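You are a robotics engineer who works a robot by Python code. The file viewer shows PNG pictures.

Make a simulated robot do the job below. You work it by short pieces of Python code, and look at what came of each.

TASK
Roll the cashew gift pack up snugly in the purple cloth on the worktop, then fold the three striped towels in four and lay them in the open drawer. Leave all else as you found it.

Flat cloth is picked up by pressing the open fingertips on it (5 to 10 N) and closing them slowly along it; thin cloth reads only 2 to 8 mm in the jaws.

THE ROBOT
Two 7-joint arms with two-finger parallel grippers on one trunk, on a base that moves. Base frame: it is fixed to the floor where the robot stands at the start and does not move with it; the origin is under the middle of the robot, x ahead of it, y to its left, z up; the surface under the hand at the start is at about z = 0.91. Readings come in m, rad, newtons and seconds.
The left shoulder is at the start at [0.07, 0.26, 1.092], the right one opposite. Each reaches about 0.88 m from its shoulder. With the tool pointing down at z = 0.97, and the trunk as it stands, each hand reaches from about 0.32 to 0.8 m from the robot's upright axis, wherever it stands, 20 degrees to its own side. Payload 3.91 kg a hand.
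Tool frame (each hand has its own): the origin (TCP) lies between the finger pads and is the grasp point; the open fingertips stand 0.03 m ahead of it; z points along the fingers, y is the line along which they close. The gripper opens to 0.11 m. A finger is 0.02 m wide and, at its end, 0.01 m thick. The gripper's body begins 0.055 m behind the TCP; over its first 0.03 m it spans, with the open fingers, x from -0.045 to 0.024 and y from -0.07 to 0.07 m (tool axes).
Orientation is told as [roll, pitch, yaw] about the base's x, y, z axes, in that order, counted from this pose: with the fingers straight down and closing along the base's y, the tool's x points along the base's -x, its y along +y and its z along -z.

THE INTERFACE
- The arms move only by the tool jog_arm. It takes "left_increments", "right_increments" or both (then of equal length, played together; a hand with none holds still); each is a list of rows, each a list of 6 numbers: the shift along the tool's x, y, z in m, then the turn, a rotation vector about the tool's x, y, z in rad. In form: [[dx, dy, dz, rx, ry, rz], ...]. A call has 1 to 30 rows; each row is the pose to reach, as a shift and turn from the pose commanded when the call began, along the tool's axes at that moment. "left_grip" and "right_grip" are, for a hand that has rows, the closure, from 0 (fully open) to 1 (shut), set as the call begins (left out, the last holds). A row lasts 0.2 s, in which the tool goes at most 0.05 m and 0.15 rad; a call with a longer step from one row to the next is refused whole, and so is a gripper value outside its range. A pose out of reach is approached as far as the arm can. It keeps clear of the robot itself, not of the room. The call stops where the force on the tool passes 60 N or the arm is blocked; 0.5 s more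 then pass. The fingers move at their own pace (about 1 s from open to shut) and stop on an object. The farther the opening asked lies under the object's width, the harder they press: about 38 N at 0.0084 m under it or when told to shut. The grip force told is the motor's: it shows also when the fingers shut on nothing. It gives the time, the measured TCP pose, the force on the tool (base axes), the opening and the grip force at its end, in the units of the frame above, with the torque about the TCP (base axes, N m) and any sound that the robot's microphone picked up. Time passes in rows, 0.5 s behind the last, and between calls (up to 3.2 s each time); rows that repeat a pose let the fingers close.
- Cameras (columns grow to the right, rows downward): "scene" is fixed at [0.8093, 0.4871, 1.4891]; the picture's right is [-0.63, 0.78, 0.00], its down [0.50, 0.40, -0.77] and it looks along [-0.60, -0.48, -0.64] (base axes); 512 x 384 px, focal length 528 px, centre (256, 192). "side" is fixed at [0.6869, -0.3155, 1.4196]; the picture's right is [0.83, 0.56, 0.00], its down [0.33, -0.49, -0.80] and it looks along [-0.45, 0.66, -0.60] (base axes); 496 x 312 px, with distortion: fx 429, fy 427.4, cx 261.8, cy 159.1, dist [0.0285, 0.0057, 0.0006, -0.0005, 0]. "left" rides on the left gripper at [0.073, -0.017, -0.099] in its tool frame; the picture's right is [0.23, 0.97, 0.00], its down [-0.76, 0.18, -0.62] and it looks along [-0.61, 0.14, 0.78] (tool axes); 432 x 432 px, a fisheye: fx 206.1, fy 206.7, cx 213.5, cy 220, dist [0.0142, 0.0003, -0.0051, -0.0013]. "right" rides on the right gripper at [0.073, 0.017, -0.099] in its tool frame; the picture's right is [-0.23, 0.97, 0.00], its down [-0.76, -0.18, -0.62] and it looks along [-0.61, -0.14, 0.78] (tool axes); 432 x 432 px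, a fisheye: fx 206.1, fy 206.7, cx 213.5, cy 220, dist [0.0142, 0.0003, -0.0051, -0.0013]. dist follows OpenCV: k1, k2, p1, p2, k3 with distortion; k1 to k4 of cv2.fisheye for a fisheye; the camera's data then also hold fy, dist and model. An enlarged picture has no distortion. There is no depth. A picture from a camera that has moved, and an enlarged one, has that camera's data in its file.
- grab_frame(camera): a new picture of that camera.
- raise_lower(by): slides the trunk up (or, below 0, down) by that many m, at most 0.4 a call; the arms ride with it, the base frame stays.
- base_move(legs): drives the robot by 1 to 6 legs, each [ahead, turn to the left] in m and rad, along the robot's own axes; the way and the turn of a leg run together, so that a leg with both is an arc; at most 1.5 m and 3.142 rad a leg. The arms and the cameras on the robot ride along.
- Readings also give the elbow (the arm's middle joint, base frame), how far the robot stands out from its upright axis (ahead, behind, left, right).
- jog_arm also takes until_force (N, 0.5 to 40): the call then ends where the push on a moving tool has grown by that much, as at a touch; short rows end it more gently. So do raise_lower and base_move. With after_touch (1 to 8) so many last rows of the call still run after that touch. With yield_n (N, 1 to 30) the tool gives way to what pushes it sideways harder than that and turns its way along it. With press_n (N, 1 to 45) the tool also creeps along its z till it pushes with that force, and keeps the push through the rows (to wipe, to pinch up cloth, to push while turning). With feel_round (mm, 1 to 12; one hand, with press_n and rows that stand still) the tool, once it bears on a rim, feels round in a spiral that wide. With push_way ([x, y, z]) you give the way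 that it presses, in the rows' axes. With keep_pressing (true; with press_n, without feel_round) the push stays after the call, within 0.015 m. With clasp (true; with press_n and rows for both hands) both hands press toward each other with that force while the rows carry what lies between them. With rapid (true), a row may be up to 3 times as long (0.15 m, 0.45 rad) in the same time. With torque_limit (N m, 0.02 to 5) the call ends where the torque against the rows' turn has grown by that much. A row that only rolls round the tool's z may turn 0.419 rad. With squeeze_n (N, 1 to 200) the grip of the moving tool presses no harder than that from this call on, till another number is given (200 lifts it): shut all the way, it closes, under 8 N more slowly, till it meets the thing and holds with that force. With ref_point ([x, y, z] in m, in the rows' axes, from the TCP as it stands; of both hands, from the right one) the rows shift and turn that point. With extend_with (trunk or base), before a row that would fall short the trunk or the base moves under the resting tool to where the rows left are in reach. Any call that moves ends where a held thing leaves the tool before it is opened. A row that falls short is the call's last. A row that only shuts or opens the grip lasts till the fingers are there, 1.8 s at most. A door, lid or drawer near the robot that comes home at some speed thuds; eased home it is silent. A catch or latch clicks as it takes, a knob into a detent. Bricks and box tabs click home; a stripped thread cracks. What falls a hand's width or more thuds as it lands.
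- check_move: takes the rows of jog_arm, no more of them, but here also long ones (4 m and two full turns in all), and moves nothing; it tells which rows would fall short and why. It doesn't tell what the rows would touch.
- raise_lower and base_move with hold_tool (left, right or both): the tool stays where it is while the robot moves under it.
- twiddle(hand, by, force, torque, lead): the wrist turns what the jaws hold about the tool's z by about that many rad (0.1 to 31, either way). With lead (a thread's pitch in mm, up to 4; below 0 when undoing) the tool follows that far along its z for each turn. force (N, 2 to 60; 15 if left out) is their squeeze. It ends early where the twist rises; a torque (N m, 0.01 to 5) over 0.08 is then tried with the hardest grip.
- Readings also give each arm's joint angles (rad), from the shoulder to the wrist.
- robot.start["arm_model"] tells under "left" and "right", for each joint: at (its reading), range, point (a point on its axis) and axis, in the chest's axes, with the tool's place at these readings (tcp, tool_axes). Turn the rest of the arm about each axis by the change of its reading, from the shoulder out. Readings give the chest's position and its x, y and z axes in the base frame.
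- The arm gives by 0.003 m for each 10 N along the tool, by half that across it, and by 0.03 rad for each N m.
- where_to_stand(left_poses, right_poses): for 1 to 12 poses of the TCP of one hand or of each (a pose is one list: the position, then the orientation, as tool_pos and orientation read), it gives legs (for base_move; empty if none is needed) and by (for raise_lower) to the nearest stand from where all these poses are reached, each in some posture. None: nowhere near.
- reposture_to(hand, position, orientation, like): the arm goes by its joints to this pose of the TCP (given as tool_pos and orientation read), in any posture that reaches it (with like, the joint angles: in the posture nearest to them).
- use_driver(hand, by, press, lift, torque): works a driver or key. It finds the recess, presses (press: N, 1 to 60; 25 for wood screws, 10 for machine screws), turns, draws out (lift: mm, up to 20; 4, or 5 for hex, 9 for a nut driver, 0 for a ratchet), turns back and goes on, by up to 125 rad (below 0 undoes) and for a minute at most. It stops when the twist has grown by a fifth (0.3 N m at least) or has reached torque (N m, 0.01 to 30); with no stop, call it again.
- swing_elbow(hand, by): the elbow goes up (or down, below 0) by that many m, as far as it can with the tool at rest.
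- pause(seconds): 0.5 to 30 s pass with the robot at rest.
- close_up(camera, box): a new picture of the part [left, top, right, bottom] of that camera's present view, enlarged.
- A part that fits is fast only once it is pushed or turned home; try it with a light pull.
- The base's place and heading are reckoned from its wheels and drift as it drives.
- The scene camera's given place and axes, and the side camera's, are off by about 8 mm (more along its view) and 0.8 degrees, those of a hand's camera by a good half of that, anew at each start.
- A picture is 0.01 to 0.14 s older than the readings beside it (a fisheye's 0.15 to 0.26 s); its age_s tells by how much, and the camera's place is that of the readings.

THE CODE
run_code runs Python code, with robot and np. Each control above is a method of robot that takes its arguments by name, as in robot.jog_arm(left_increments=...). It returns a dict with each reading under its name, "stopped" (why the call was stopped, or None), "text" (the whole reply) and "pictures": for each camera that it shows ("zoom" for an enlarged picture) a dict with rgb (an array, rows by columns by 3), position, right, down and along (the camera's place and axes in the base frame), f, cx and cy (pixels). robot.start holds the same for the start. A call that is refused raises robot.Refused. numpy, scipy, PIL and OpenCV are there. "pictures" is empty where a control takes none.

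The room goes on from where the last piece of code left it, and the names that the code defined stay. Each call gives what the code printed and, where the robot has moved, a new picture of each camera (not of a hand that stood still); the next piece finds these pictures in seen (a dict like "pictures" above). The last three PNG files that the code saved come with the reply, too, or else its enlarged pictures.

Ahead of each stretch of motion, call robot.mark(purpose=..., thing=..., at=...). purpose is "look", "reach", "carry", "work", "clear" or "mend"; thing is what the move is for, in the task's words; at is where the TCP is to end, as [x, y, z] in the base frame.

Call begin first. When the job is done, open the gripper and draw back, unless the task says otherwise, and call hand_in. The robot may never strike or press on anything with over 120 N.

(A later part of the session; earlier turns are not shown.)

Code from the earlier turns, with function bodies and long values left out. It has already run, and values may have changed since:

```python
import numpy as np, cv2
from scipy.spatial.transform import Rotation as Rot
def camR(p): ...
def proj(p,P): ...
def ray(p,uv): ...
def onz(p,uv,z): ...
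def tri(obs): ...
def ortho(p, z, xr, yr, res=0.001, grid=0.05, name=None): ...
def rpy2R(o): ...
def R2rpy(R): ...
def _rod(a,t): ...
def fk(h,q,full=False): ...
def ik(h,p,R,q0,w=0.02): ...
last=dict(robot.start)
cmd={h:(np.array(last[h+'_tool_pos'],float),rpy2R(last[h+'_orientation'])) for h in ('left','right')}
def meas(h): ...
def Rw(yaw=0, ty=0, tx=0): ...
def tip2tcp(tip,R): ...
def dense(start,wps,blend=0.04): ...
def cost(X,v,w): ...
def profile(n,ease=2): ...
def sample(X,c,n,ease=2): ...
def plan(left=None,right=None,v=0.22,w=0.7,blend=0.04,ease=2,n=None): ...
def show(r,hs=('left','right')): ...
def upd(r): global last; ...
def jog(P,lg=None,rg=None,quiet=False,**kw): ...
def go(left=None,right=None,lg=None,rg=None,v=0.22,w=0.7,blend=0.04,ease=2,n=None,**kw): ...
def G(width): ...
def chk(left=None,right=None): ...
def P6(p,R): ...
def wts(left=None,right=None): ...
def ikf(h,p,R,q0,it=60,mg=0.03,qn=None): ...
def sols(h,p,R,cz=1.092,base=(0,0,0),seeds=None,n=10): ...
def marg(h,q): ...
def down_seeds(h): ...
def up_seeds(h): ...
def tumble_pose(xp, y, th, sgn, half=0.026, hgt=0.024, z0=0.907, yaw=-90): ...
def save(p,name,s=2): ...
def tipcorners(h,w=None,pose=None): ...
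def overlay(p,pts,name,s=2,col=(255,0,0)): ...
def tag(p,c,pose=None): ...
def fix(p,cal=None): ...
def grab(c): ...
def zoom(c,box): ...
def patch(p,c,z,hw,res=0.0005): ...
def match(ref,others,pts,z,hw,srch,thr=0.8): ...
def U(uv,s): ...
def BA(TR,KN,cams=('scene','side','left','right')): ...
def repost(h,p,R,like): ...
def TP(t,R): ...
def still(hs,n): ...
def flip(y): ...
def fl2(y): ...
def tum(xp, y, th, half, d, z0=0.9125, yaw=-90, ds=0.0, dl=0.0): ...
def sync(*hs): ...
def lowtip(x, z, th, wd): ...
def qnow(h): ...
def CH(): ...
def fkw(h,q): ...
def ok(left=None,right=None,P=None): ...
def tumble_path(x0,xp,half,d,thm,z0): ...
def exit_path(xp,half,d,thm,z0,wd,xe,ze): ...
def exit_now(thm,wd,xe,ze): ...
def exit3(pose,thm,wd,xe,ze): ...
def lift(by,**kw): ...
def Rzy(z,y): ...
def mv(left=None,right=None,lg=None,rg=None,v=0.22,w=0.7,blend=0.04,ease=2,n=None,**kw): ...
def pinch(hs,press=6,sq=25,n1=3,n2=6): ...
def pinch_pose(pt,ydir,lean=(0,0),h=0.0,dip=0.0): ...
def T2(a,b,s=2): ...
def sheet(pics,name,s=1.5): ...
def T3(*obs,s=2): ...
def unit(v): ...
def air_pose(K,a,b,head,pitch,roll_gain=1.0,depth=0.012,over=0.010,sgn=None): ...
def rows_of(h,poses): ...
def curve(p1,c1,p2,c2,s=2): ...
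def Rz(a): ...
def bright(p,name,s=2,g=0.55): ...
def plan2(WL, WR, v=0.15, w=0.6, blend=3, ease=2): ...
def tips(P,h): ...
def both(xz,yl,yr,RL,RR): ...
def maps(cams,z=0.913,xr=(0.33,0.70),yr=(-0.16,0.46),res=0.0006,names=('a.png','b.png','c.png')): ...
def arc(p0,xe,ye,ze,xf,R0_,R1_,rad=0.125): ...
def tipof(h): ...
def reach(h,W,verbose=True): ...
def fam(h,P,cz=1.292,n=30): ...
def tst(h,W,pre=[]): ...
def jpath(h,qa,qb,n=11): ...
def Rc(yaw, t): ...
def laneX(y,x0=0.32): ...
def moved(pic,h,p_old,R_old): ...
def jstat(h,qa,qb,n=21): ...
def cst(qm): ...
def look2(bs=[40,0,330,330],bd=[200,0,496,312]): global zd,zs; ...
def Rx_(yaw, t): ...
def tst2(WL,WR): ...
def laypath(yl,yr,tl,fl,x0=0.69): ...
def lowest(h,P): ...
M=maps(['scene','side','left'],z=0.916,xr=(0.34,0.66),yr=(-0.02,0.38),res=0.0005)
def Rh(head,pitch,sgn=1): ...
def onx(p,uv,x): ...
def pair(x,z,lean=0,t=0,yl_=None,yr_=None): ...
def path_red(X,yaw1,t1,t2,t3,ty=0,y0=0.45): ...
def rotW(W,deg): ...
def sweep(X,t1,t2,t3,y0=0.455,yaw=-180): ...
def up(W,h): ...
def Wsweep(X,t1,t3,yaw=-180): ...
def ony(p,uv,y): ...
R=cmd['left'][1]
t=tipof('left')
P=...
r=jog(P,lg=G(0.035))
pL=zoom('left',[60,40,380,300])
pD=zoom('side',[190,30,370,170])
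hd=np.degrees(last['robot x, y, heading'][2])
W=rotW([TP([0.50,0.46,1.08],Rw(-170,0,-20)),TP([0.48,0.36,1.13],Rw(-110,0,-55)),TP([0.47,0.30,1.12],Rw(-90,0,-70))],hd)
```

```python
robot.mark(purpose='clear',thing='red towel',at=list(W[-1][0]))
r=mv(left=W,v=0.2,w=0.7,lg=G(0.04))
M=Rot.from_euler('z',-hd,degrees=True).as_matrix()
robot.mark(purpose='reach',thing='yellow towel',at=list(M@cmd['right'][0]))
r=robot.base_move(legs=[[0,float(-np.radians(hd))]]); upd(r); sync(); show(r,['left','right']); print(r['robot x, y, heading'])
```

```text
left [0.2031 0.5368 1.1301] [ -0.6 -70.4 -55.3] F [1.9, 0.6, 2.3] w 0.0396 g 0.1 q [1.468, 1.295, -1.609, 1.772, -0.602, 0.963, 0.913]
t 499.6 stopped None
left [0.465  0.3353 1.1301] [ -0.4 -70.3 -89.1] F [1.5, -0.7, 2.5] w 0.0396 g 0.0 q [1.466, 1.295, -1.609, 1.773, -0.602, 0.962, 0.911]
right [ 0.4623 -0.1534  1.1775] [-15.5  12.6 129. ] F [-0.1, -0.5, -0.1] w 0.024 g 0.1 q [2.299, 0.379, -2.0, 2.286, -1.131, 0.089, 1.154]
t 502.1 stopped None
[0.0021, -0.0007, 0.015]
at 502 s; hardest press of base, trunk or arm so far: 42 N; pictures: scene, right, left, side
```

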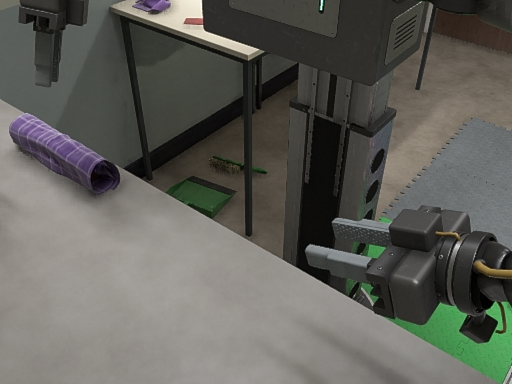

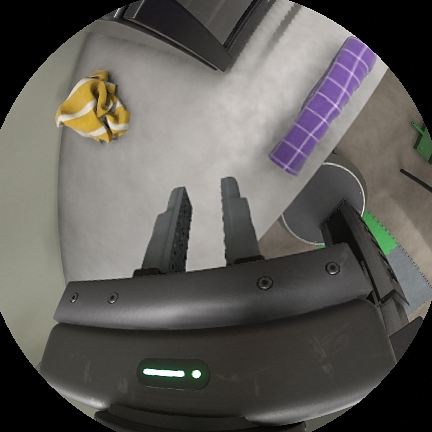

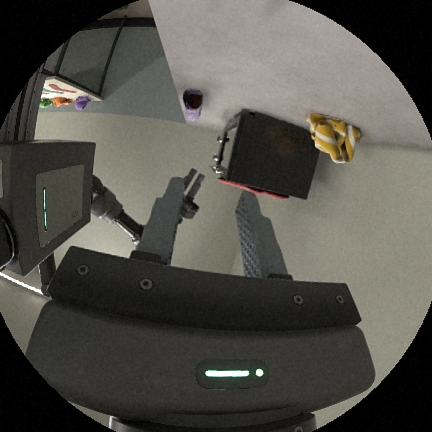

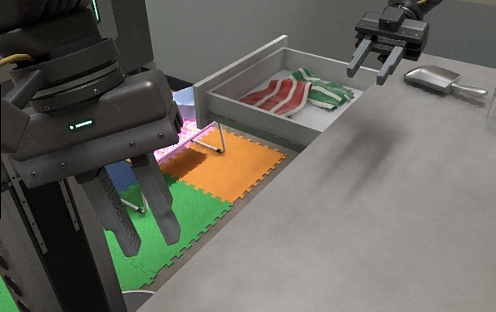

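```python
from PIL import Image, ImageDraw
def tipcorners(h):
    p,R=meas(h); w=last[h+'_width']/2
    return [p+R@np.array([sx*0.01,sy*w,0.03]) for sx in (-1,1) for sy in (-1,1)]
def overlay(p,pts,name,s=2,g=0.7):
    im=Image.fromarray((255*(p['rgb']/255.)**g).astype('uint8')).resize((p['rgb'].shape[1]*s,p['rgb'].shape[0]*s),Image.LANCZOS); d=ImageDraw.Draw(im)
    for X in pts:
        u,v=(np.array(proj(p,X))+0.5)*s-0.5; d.ellipse([u-3,v-3,u+3,v+3],outline=(255,0,255))
    im.save(name)
pS=zoom('scene',[280,190,400,290]); overlay(pS,tipcorners('left'),'a.png')
pR=zoom('right',[45,55,145,155]); bright(pR,'b.png',g=0.8)
pL=zoom('left',[295,100,375,180]); bright(pL,'c.png',g=0.8)
```

```text
at 502 s; hardest press of base, trunk or arm so far: 42 N; pictures: a.png, b.png, c.png
```

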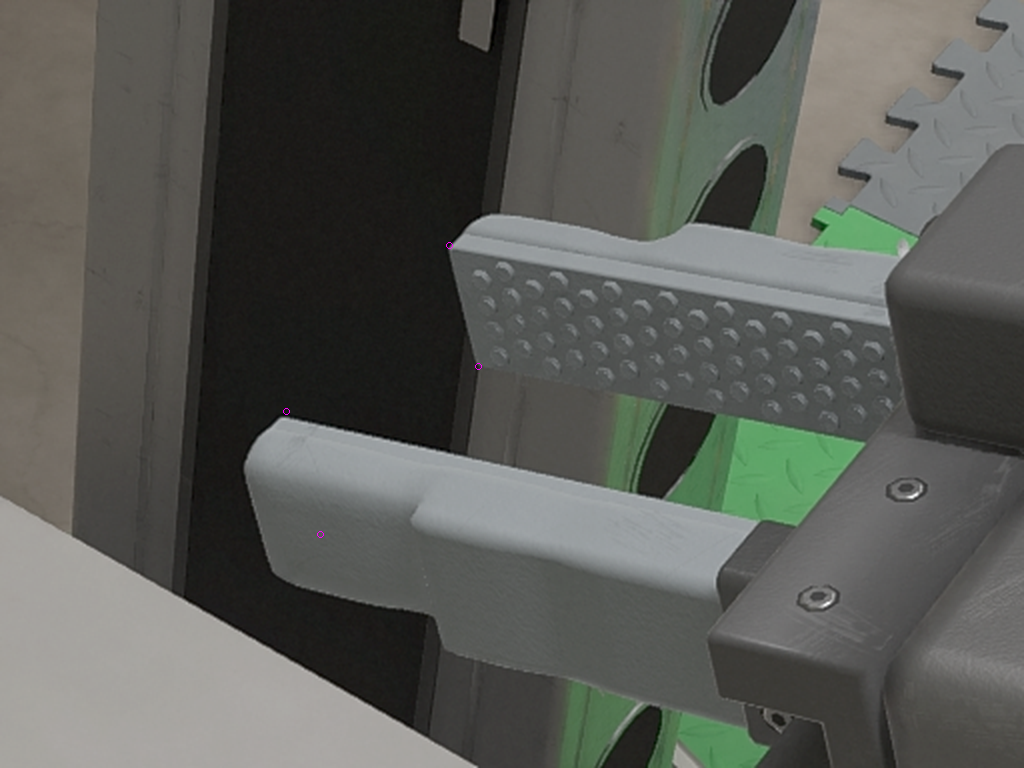

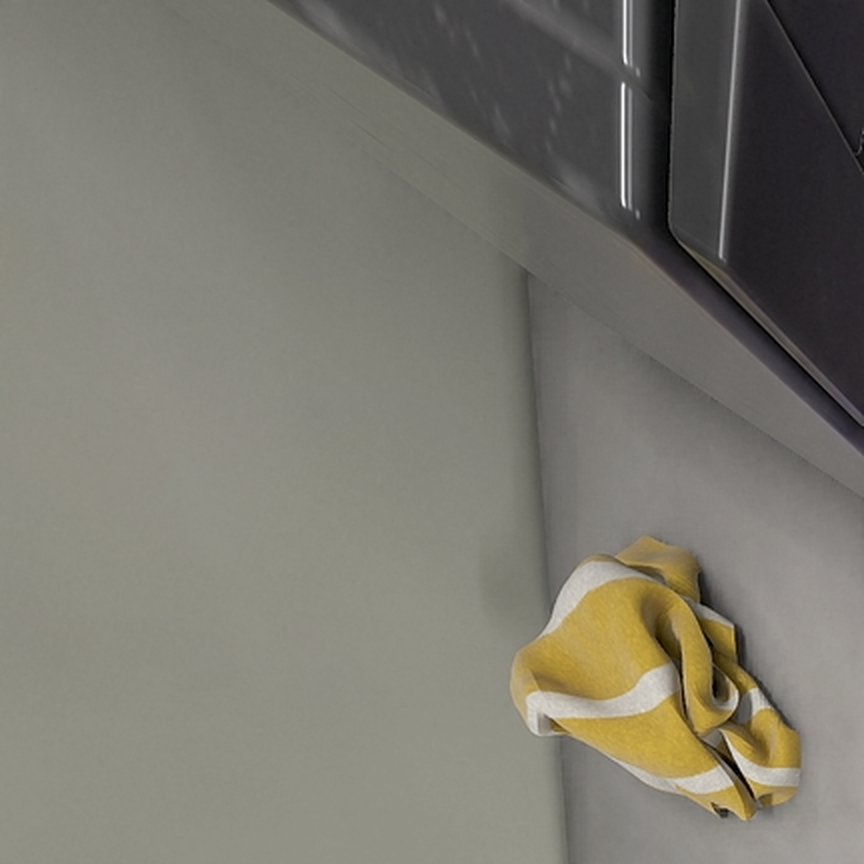

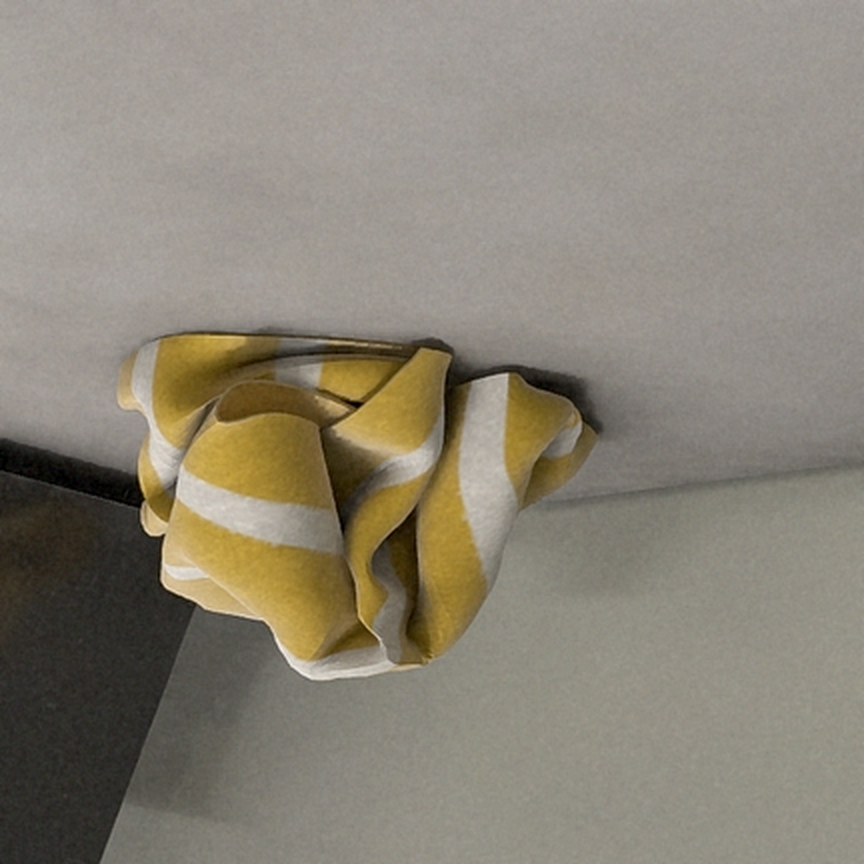

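```python
pR=zoom('right',[50,60,140,150]); 
pR=zoom('right',[45,55,145,155])
pts=[]
for uv in [(800,770),(745,820),(735,630),(700,565),(690,720),(520,670)]: print(uv,onz(pR,U(uv,2),0.92),onz(pR,U(uv,2),0.95))
ortho(pR,0.935,(0.62,0.95),(-0.22,0.12),0.0004,0.05,'a.png')
```

```text
(800, 770) [ 0.7173 -0.0724  0.92  ] [ 0.6956 -0.0851  0.95  ]
(745, 820) [ 0.7584 -0.0054  0.92  ] [ 0.7332 -0.0237  0.95  ]
(735, 630) [ 0.7882 -0.1349  0.92  ] [ 0.7606 -0.1423  0.95  ]
(700, 565) [ 0.8207 -0.1584  0.92  ] [ 0.7904 -0.1639  0.95  ]
(690, 720) [ 0.8199 -0.0561  0.92  ] [ 0.7896 -0.0701  0.95  ]
(520, 670) [ 0.9909 -0.007   0.92  ] [ 0.9463 -0.0252  0.95  ]
at 502 s; hardest press of base, trunk or arm so far: 42 N; pictures: a.png
```

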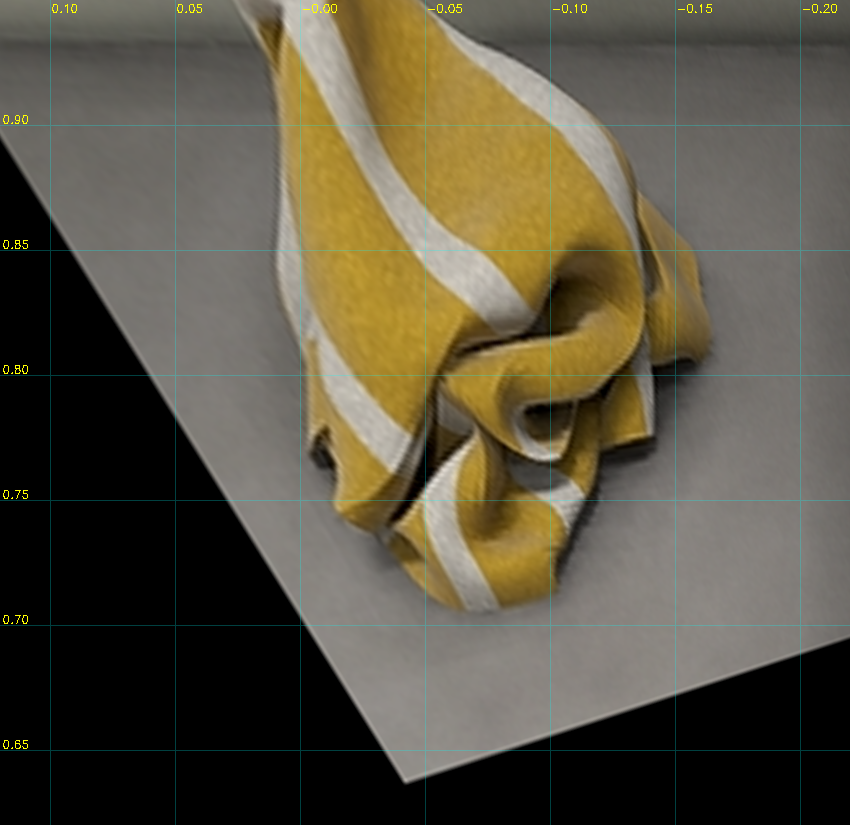

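```python
pL=zoom('left',[300,108,350,158]); bright(pL,'a.png',g=0.7)
pR=zoom('right',[80,100,140,160]); bright(pR,'b.png',g=0.7)
```

```text
at 502 s; hardest press of base, trunk or arm so far: 42 N; pictures: a.png, b.png
```

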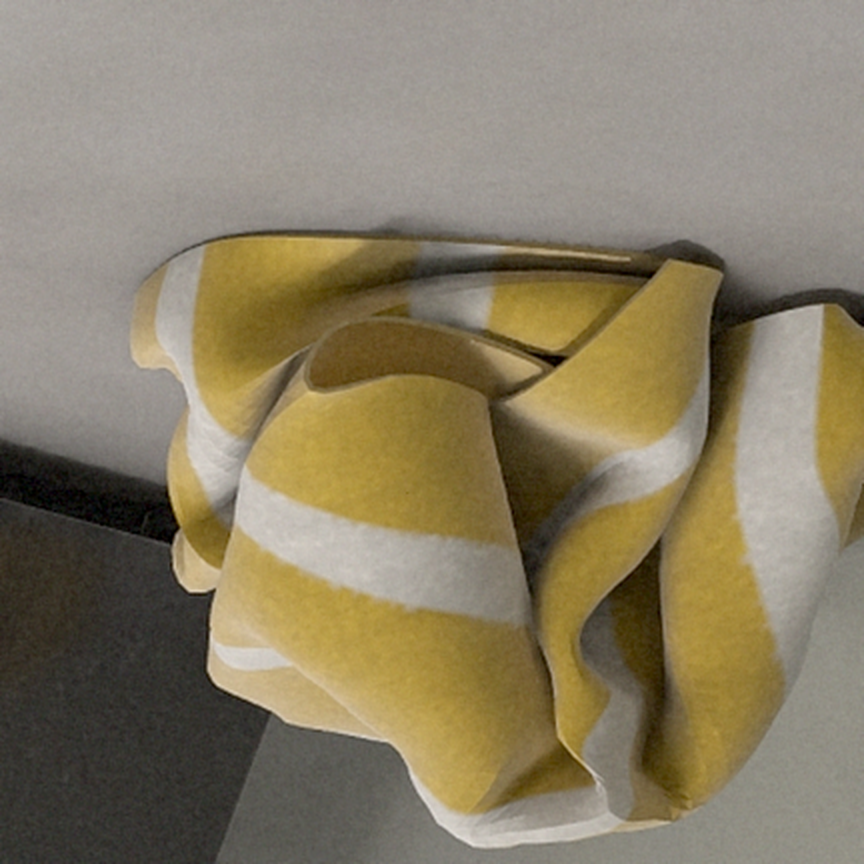

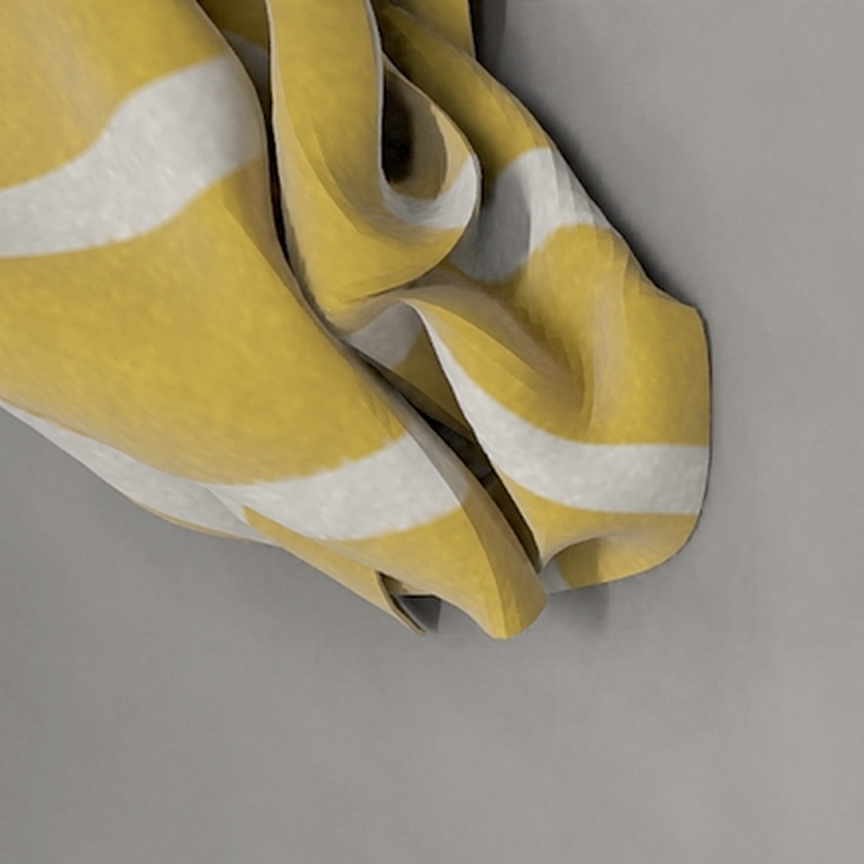

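```python
print(T3((pL,(135,340)),(pR,(700,310))))
for lean in (16,20,24,28):
    R=Rw(-180,-lean,0); tip=np.array([0.720,-0.072,0.921])
    W=[TP([0.60,-0.10,1.10],Rw(-195,-lean,0)),TP(tip-0.07*R[:,2],R),TP(tip-0.035*R[:,2],R)]
    if ok(right=W+[TP(tip,R)]): break
print(lean)
robot.mark(purpose='reach',thing='yellow towel',at=list(TP(tip,R)[0]))
r=mv(right=W,rg=G(0.085),v=0.2,blend=0.03)
pR=zoom('right',[100,40,340,280]); bright(pR,'a.png',g=0.8)
pL=zoom('left',[270,90,370,190]); bright(pL,'b.png',g=0.7)
```

```text
[ 0.7282 -0.0971  0.9254] [0.0059 0.0059]
[ 0.7282 -0.0971  0.9254]
16
right [ 0.7025 -0.0719  0.9832] [   0.3   15.8 -180. ] F [-0.2, -0.5, -0.1] w 0.0848 g 0.1 q [1.682, -0.058, -2.21, 0.918, -0.965, 0.222, -0.459]
t 504.8 stopped None
at 505 s; hardest press of base, trunk or arm so far: 42 N; pictures: scene, right, side, a.png, b.png
```

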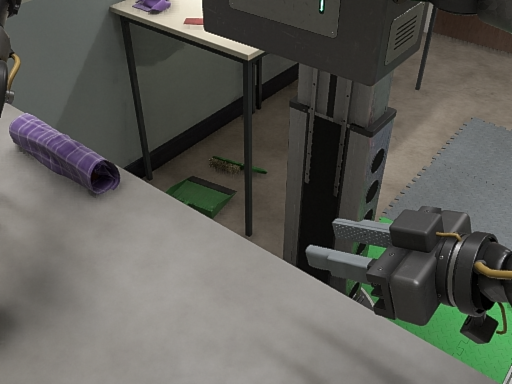

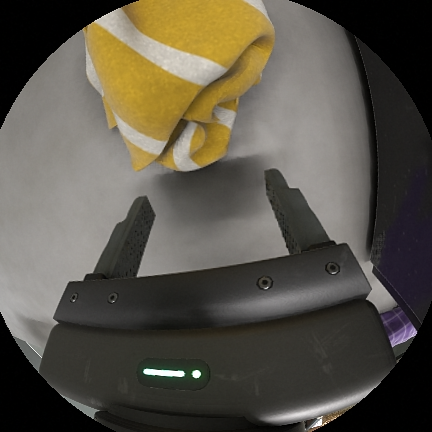

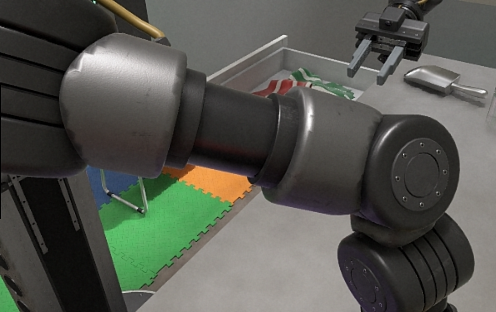

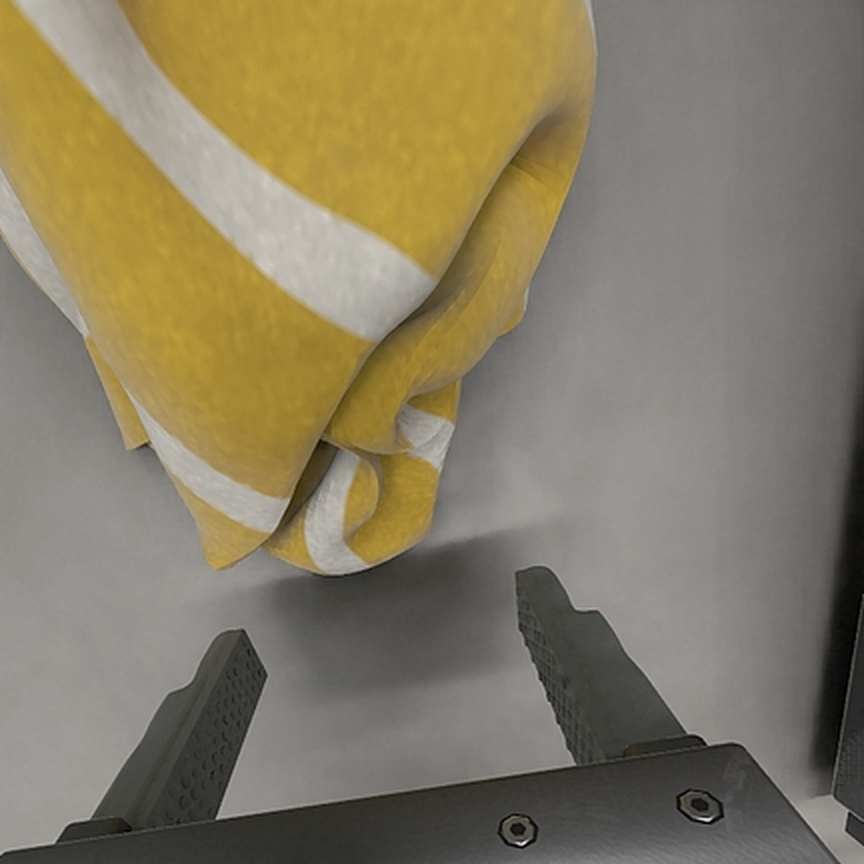

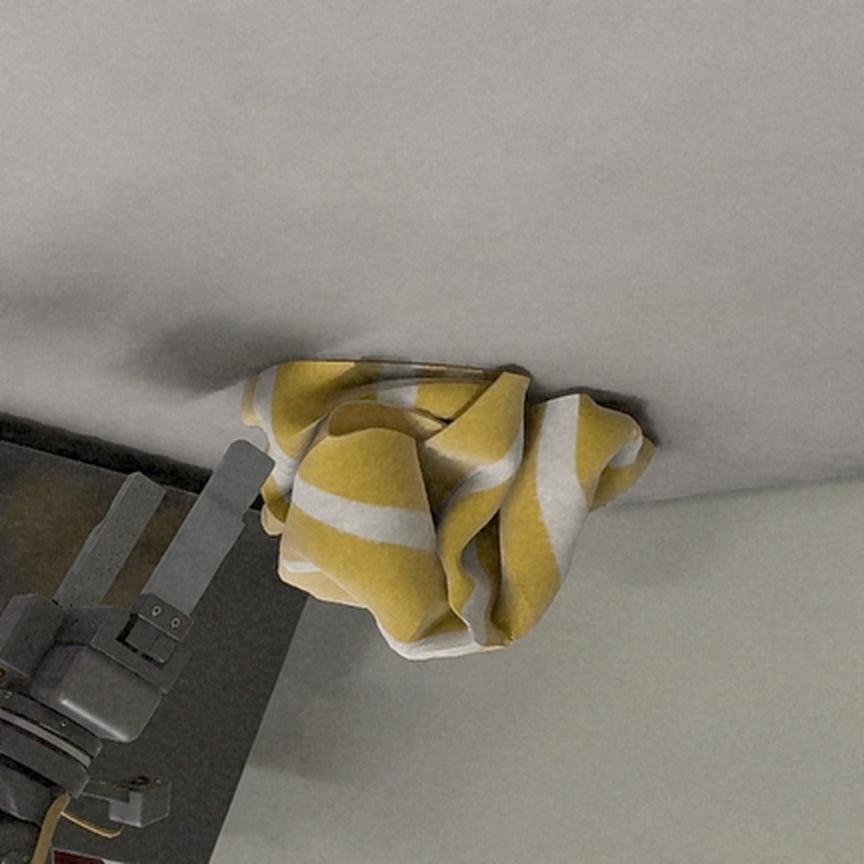

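```python
for uv in [(345,575),(430,535),(275,555),(222,570)]: print(uv,onz(pR,U(uv,2),0.915),onz(pR,U(uv,2),0.935))
e=onz(pR,U((345,575),2),0.915)
tip=np.array([min(e[0]+0.018,0.735),-0.071,0.918]); R=Rw(-180,-16,0); print(tip)
robot.mark(purpose='reach',thing='yellow towel',at=list(TP(tip,R)[0]))
r=mv(right=[TP(tip,R)],v=0.06,until_force=6)
r=jog(still(['right'],6),rg=1.0,squeeze_n=30)
pR=zoom('right',[100,40,340,280]); bright(pR,'a.png',g=0.8)
```

```text
(345, 575) [ 0.7247 -0.0574  0.915 ] [ 0.7271 -0.0614  0.935 ]
(430, 535) [ 0.7321 -0.0929  0.915 ] [ 0.7337 -0.093   0.935 ]
(275, 555) [ 0.738  -0.0326  0.915 ] [ 0.739  -0.0394  0.935 ]
(222, 570) [ 0.7371 -0.0099  0.915 ] [ 0.7382 -0.0192  0.935 ]
[ 0.735 -0.071  0.918]
right [ 0.7267 -0.0699  0.9469] [   0.3   15.9 -180. ] F [-0.2, -0.2, 0.1] w 0.0848 g 0.1 q [1.546, -0.169, -2.272, 0.567, -0.946, 0.332, -0.604]
t 507.0 stopped None
right [ 0.7264 -0.0705  0.9469] [  0.2  16.1 179.9] F [0.0, -0.4, 0.4] w 0.0029 g 37.8 q [1.548, -0.159, -2.26, 0.585, -0.944, 0.314, -0.6]
t 510.8 stopped None
at 511 s; hardest press of base, trunk or arm so far: 42 N; pictures: scene, right, side, a.png
```

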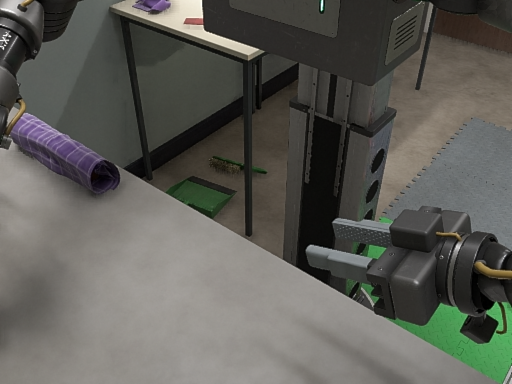

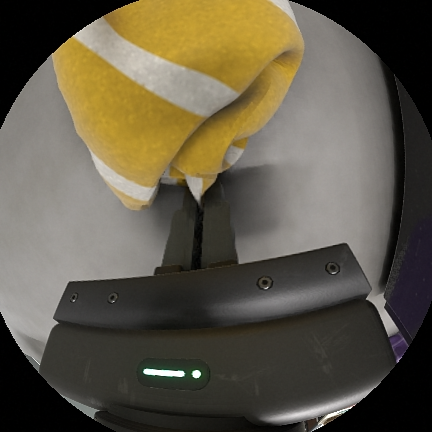

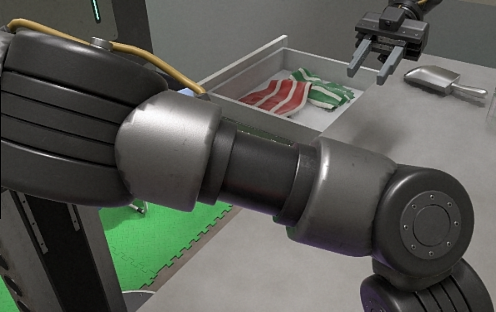

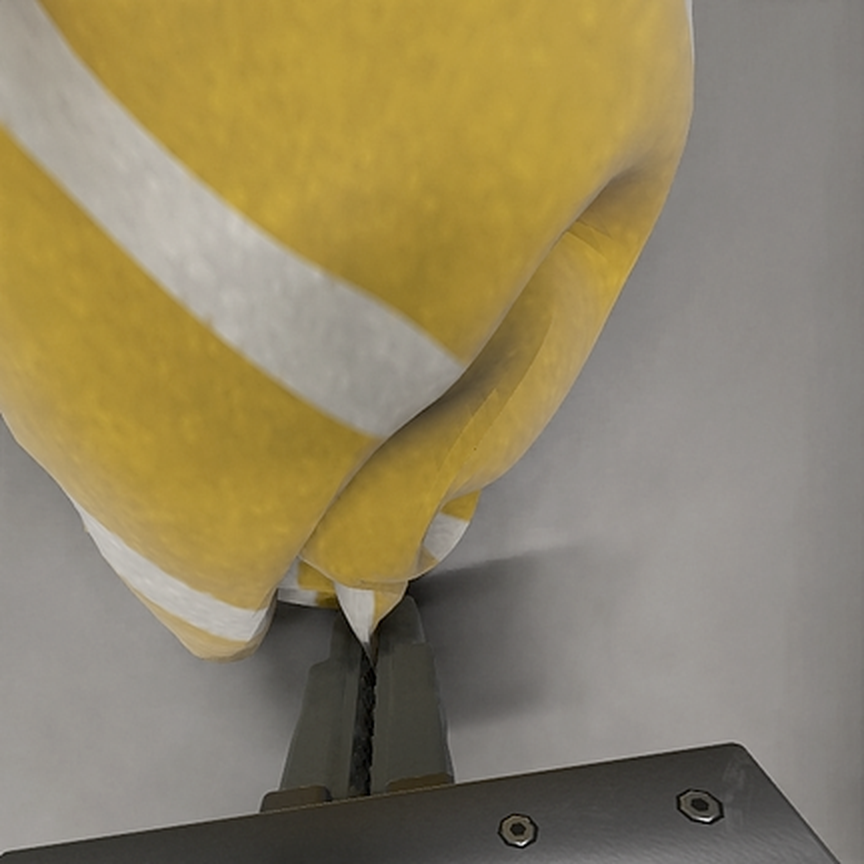

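```python
W=[TP([0.69,-0.06,1.0],Rw(-180,-14,0)),TP([0.63,-0.04,1.15],Rw(-180,-10,5)),TP([0.56,-0.01,1.33],Rw(-180,-3,18)),TP([0.51,0.01,1.445],Rw(-180,0,24))]
robot.mark(purpose='work',thing='yellow towel',at=list(W[-1][0]))
r=mv(right=W,v=0.16,ease=3)
```

```text
right [ 0.5095 -0.0015  1.4726] [-23.9   0.1 179.9] F [0.2, -0.2, -0.5] w 0.0027 g 38.3 q [2.553, 0.03, -2.0, 1.063, -1.206, 1.234, -0.271]
t 515.5 stopped None
at 516 s; hardest press of base, trunk or arm so far: 42 N; pictures: scene, right, side
```

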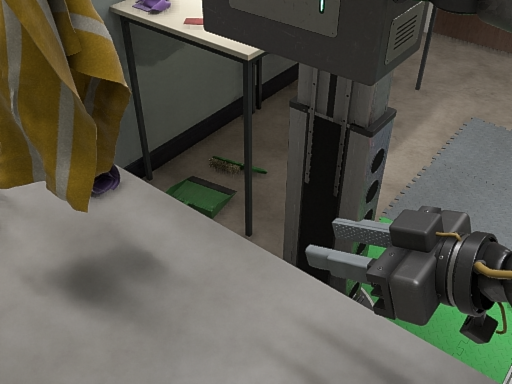

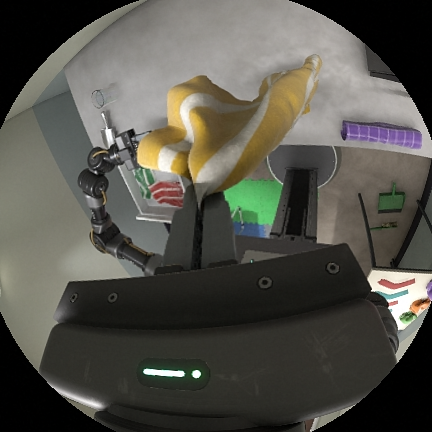

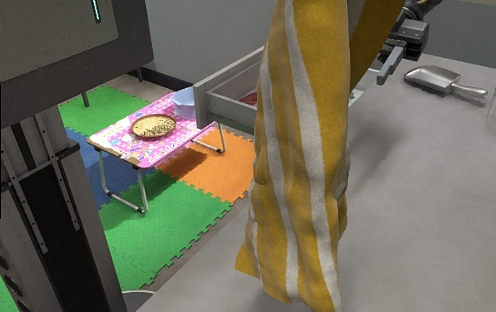

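```python
pL=zoom('left',[120,50,330,260]); bright(pL,'a.png',g=0.7)
pS=zoom('scene',[0,0,300,300]); bright(pS,'b.png',g=0.7)
pD=zoom('side',[190,40,450,312]); bright(pD,'c.png',g=0.7)
```

```text
at 518 s; hardest press of base, trunk or arm so far: 42 N; pictures: a.png, b.png, c.png
```

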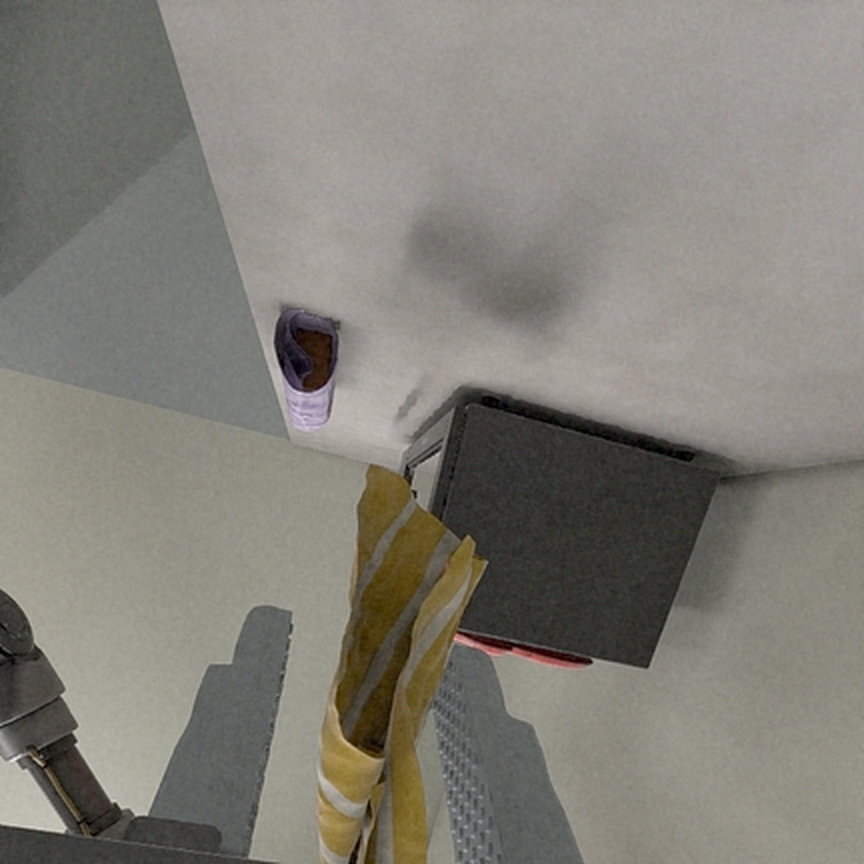

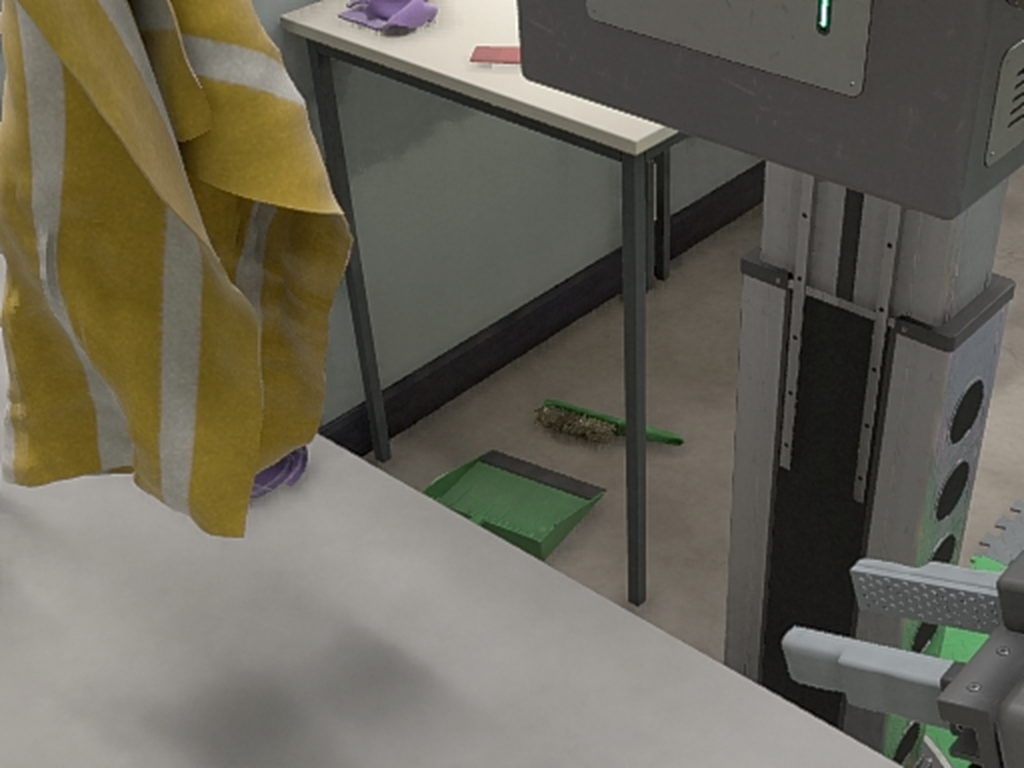

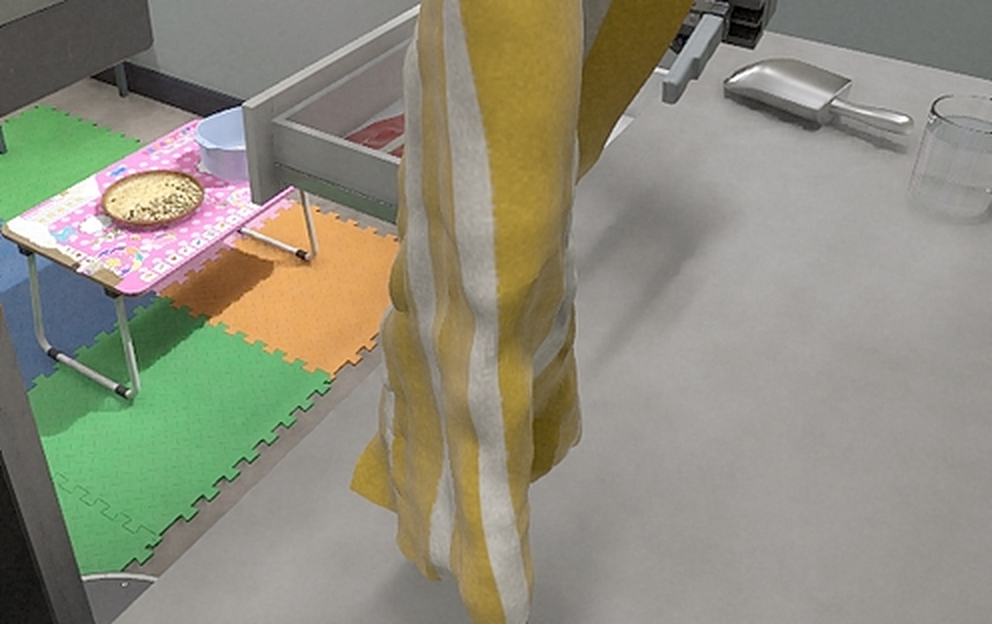

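```python
pL=zoom('left',[195,145,265,215]); bright(pL,'a.png',g=0.6)
pS=zoom('scene',[30,120,140,230]); bright(pS,'b.png',g=0.6)
```

```text
at 520 s; hardest press of base, trunk or arm so far: 42 N; pictures: a.png, b.png
```

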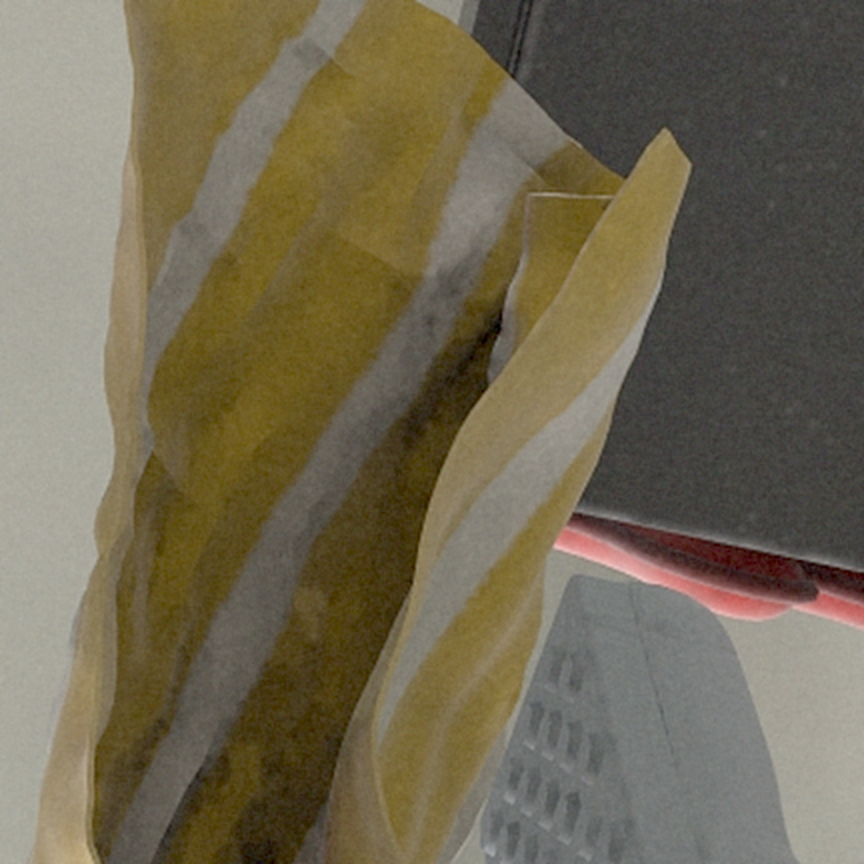

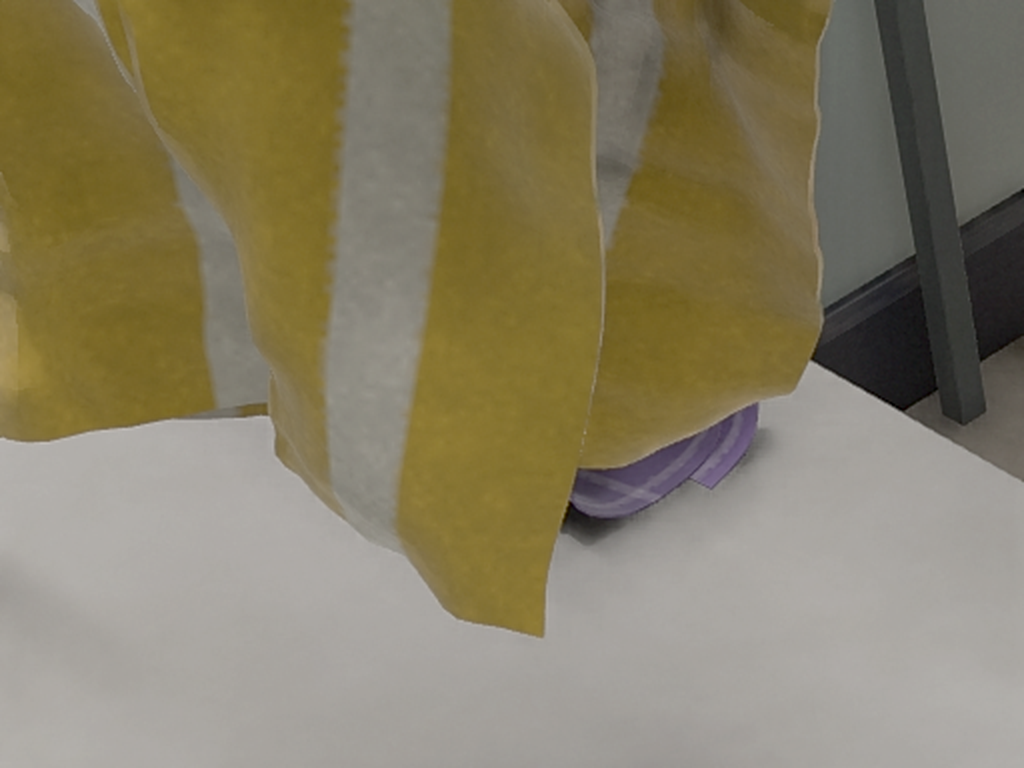

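```python
C=T3((pL,(667,128)),(pS,(544,637)))
b1=T3((pL,(691,165)),(pS,(455,617)))
E1=curve(pL,[(640,165),(600,220),(560,290),(500,370),(450,450),(420,540)],pS,[(544,637),(550,560),(572,490),(590,400),(603,300),(597,180),(594,70),(555,0)])
S1=curve(pL,[(655,295),(610,365),(545,425),(480,495)],pS,[(403,553),(398,510),(408,420),(425,320),(440,190),(452,0)])
print(tipof('left'))
```

```text
[0.5589 0.0357 1.0759] [0.0018 0.0018]
[0.5678 0.0243 1.0805] [0.0019 0.0019]
(640, 165) [549. 577.] [0.5551 0.0336 1.0838] 0.0
(600, 220) [561. 524.] [0.5506 0.0346 1.0937] 0.0002
(560, 290) [578. 460.] [0.5461 0.0372 1.1062] 0.0001
(500, 370) [594. 368.] [0.539  0.037  1.1215] 0.0001
(450, 450) [602. 281.] [0.5337 0.0369 1.1366] 0.0002
(420, 540) [598. 204.] [0.5321 0.0387 1.1524] 0.0001
(655, 295) [401. 483.] [0.568  0.017  1.1045] 0.0001
(610, 365) [410. 409.] [0.563  0.0177 1.118 ] 0.0
(545, 425) [425. 317.] [0.5546 0.0151 1.1311] 0.0001
(480, 495) [437. 219.] [0.5466 0.0129 1.146 ] 0.0002
[0.4652 0.3071 1.12  ]
at 520 s; hardest press of base, trunk or arm so far: 42 N; pictures: none, as the robot has not moved
```

```python
a1=np.array([0.5485,0.036,1.100]); b1=np.array([0.570,0.018,1.081])
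tip,R=air_pose(C,a1,b1,-60,6,0.6,sgn=-1); print(tip)
for P_ in (C,a1,b1,E1[3]): print((R.T@(P_-tip)).round(4))
W=[TP([0.50,0.17,1.11],Rh(-70,12,-1)),TP(tip-0.075*R[:,2],R),TP(tip-0.045*R[:,2],R)]
print(ok(left=W+[TP(tip,R)]),lowest('left',TP(tip,R)))
robot.mark(purpose='reach',thing='yellow towel corner',at=list(TP(tip,R)[0]))
r=mv(left=W,v=0.15,w=0.5,blend=0.02,lg=G(0.036))
pL=zoom('left',[160,110,280,230]); bright(pL,'a.png',g=0.6)
pS=zoom('scene',[30,120,140,230]); bright(pS,'b.png',g=0.6)
```

```text
misalign 11.0
[0.5653 0.0173 1.0887]
[ 0.0152  0.0008 -0.0176]
[-0.0095 -0.0035 -0.0256]
[0.0082 0.0029 0.0026]
[-0.0313 -0.0071 -0.0334]
True [0.49  0.112 0.997]
left [0.5282 0.0817 1.0963] [  60.9  -77.9 -121.5] F [1.4, 0.2, 3.1] w 0.0355 g 0.1 q [1.063, 0.838, -1.52, 2.075, 0.101, -0.166, 0.942]
t 522.3 stopped None
at 522 s; hardest press of base, trunk or arm so far: 42 N; pictures: scene, left, side, a.png, b.png
```

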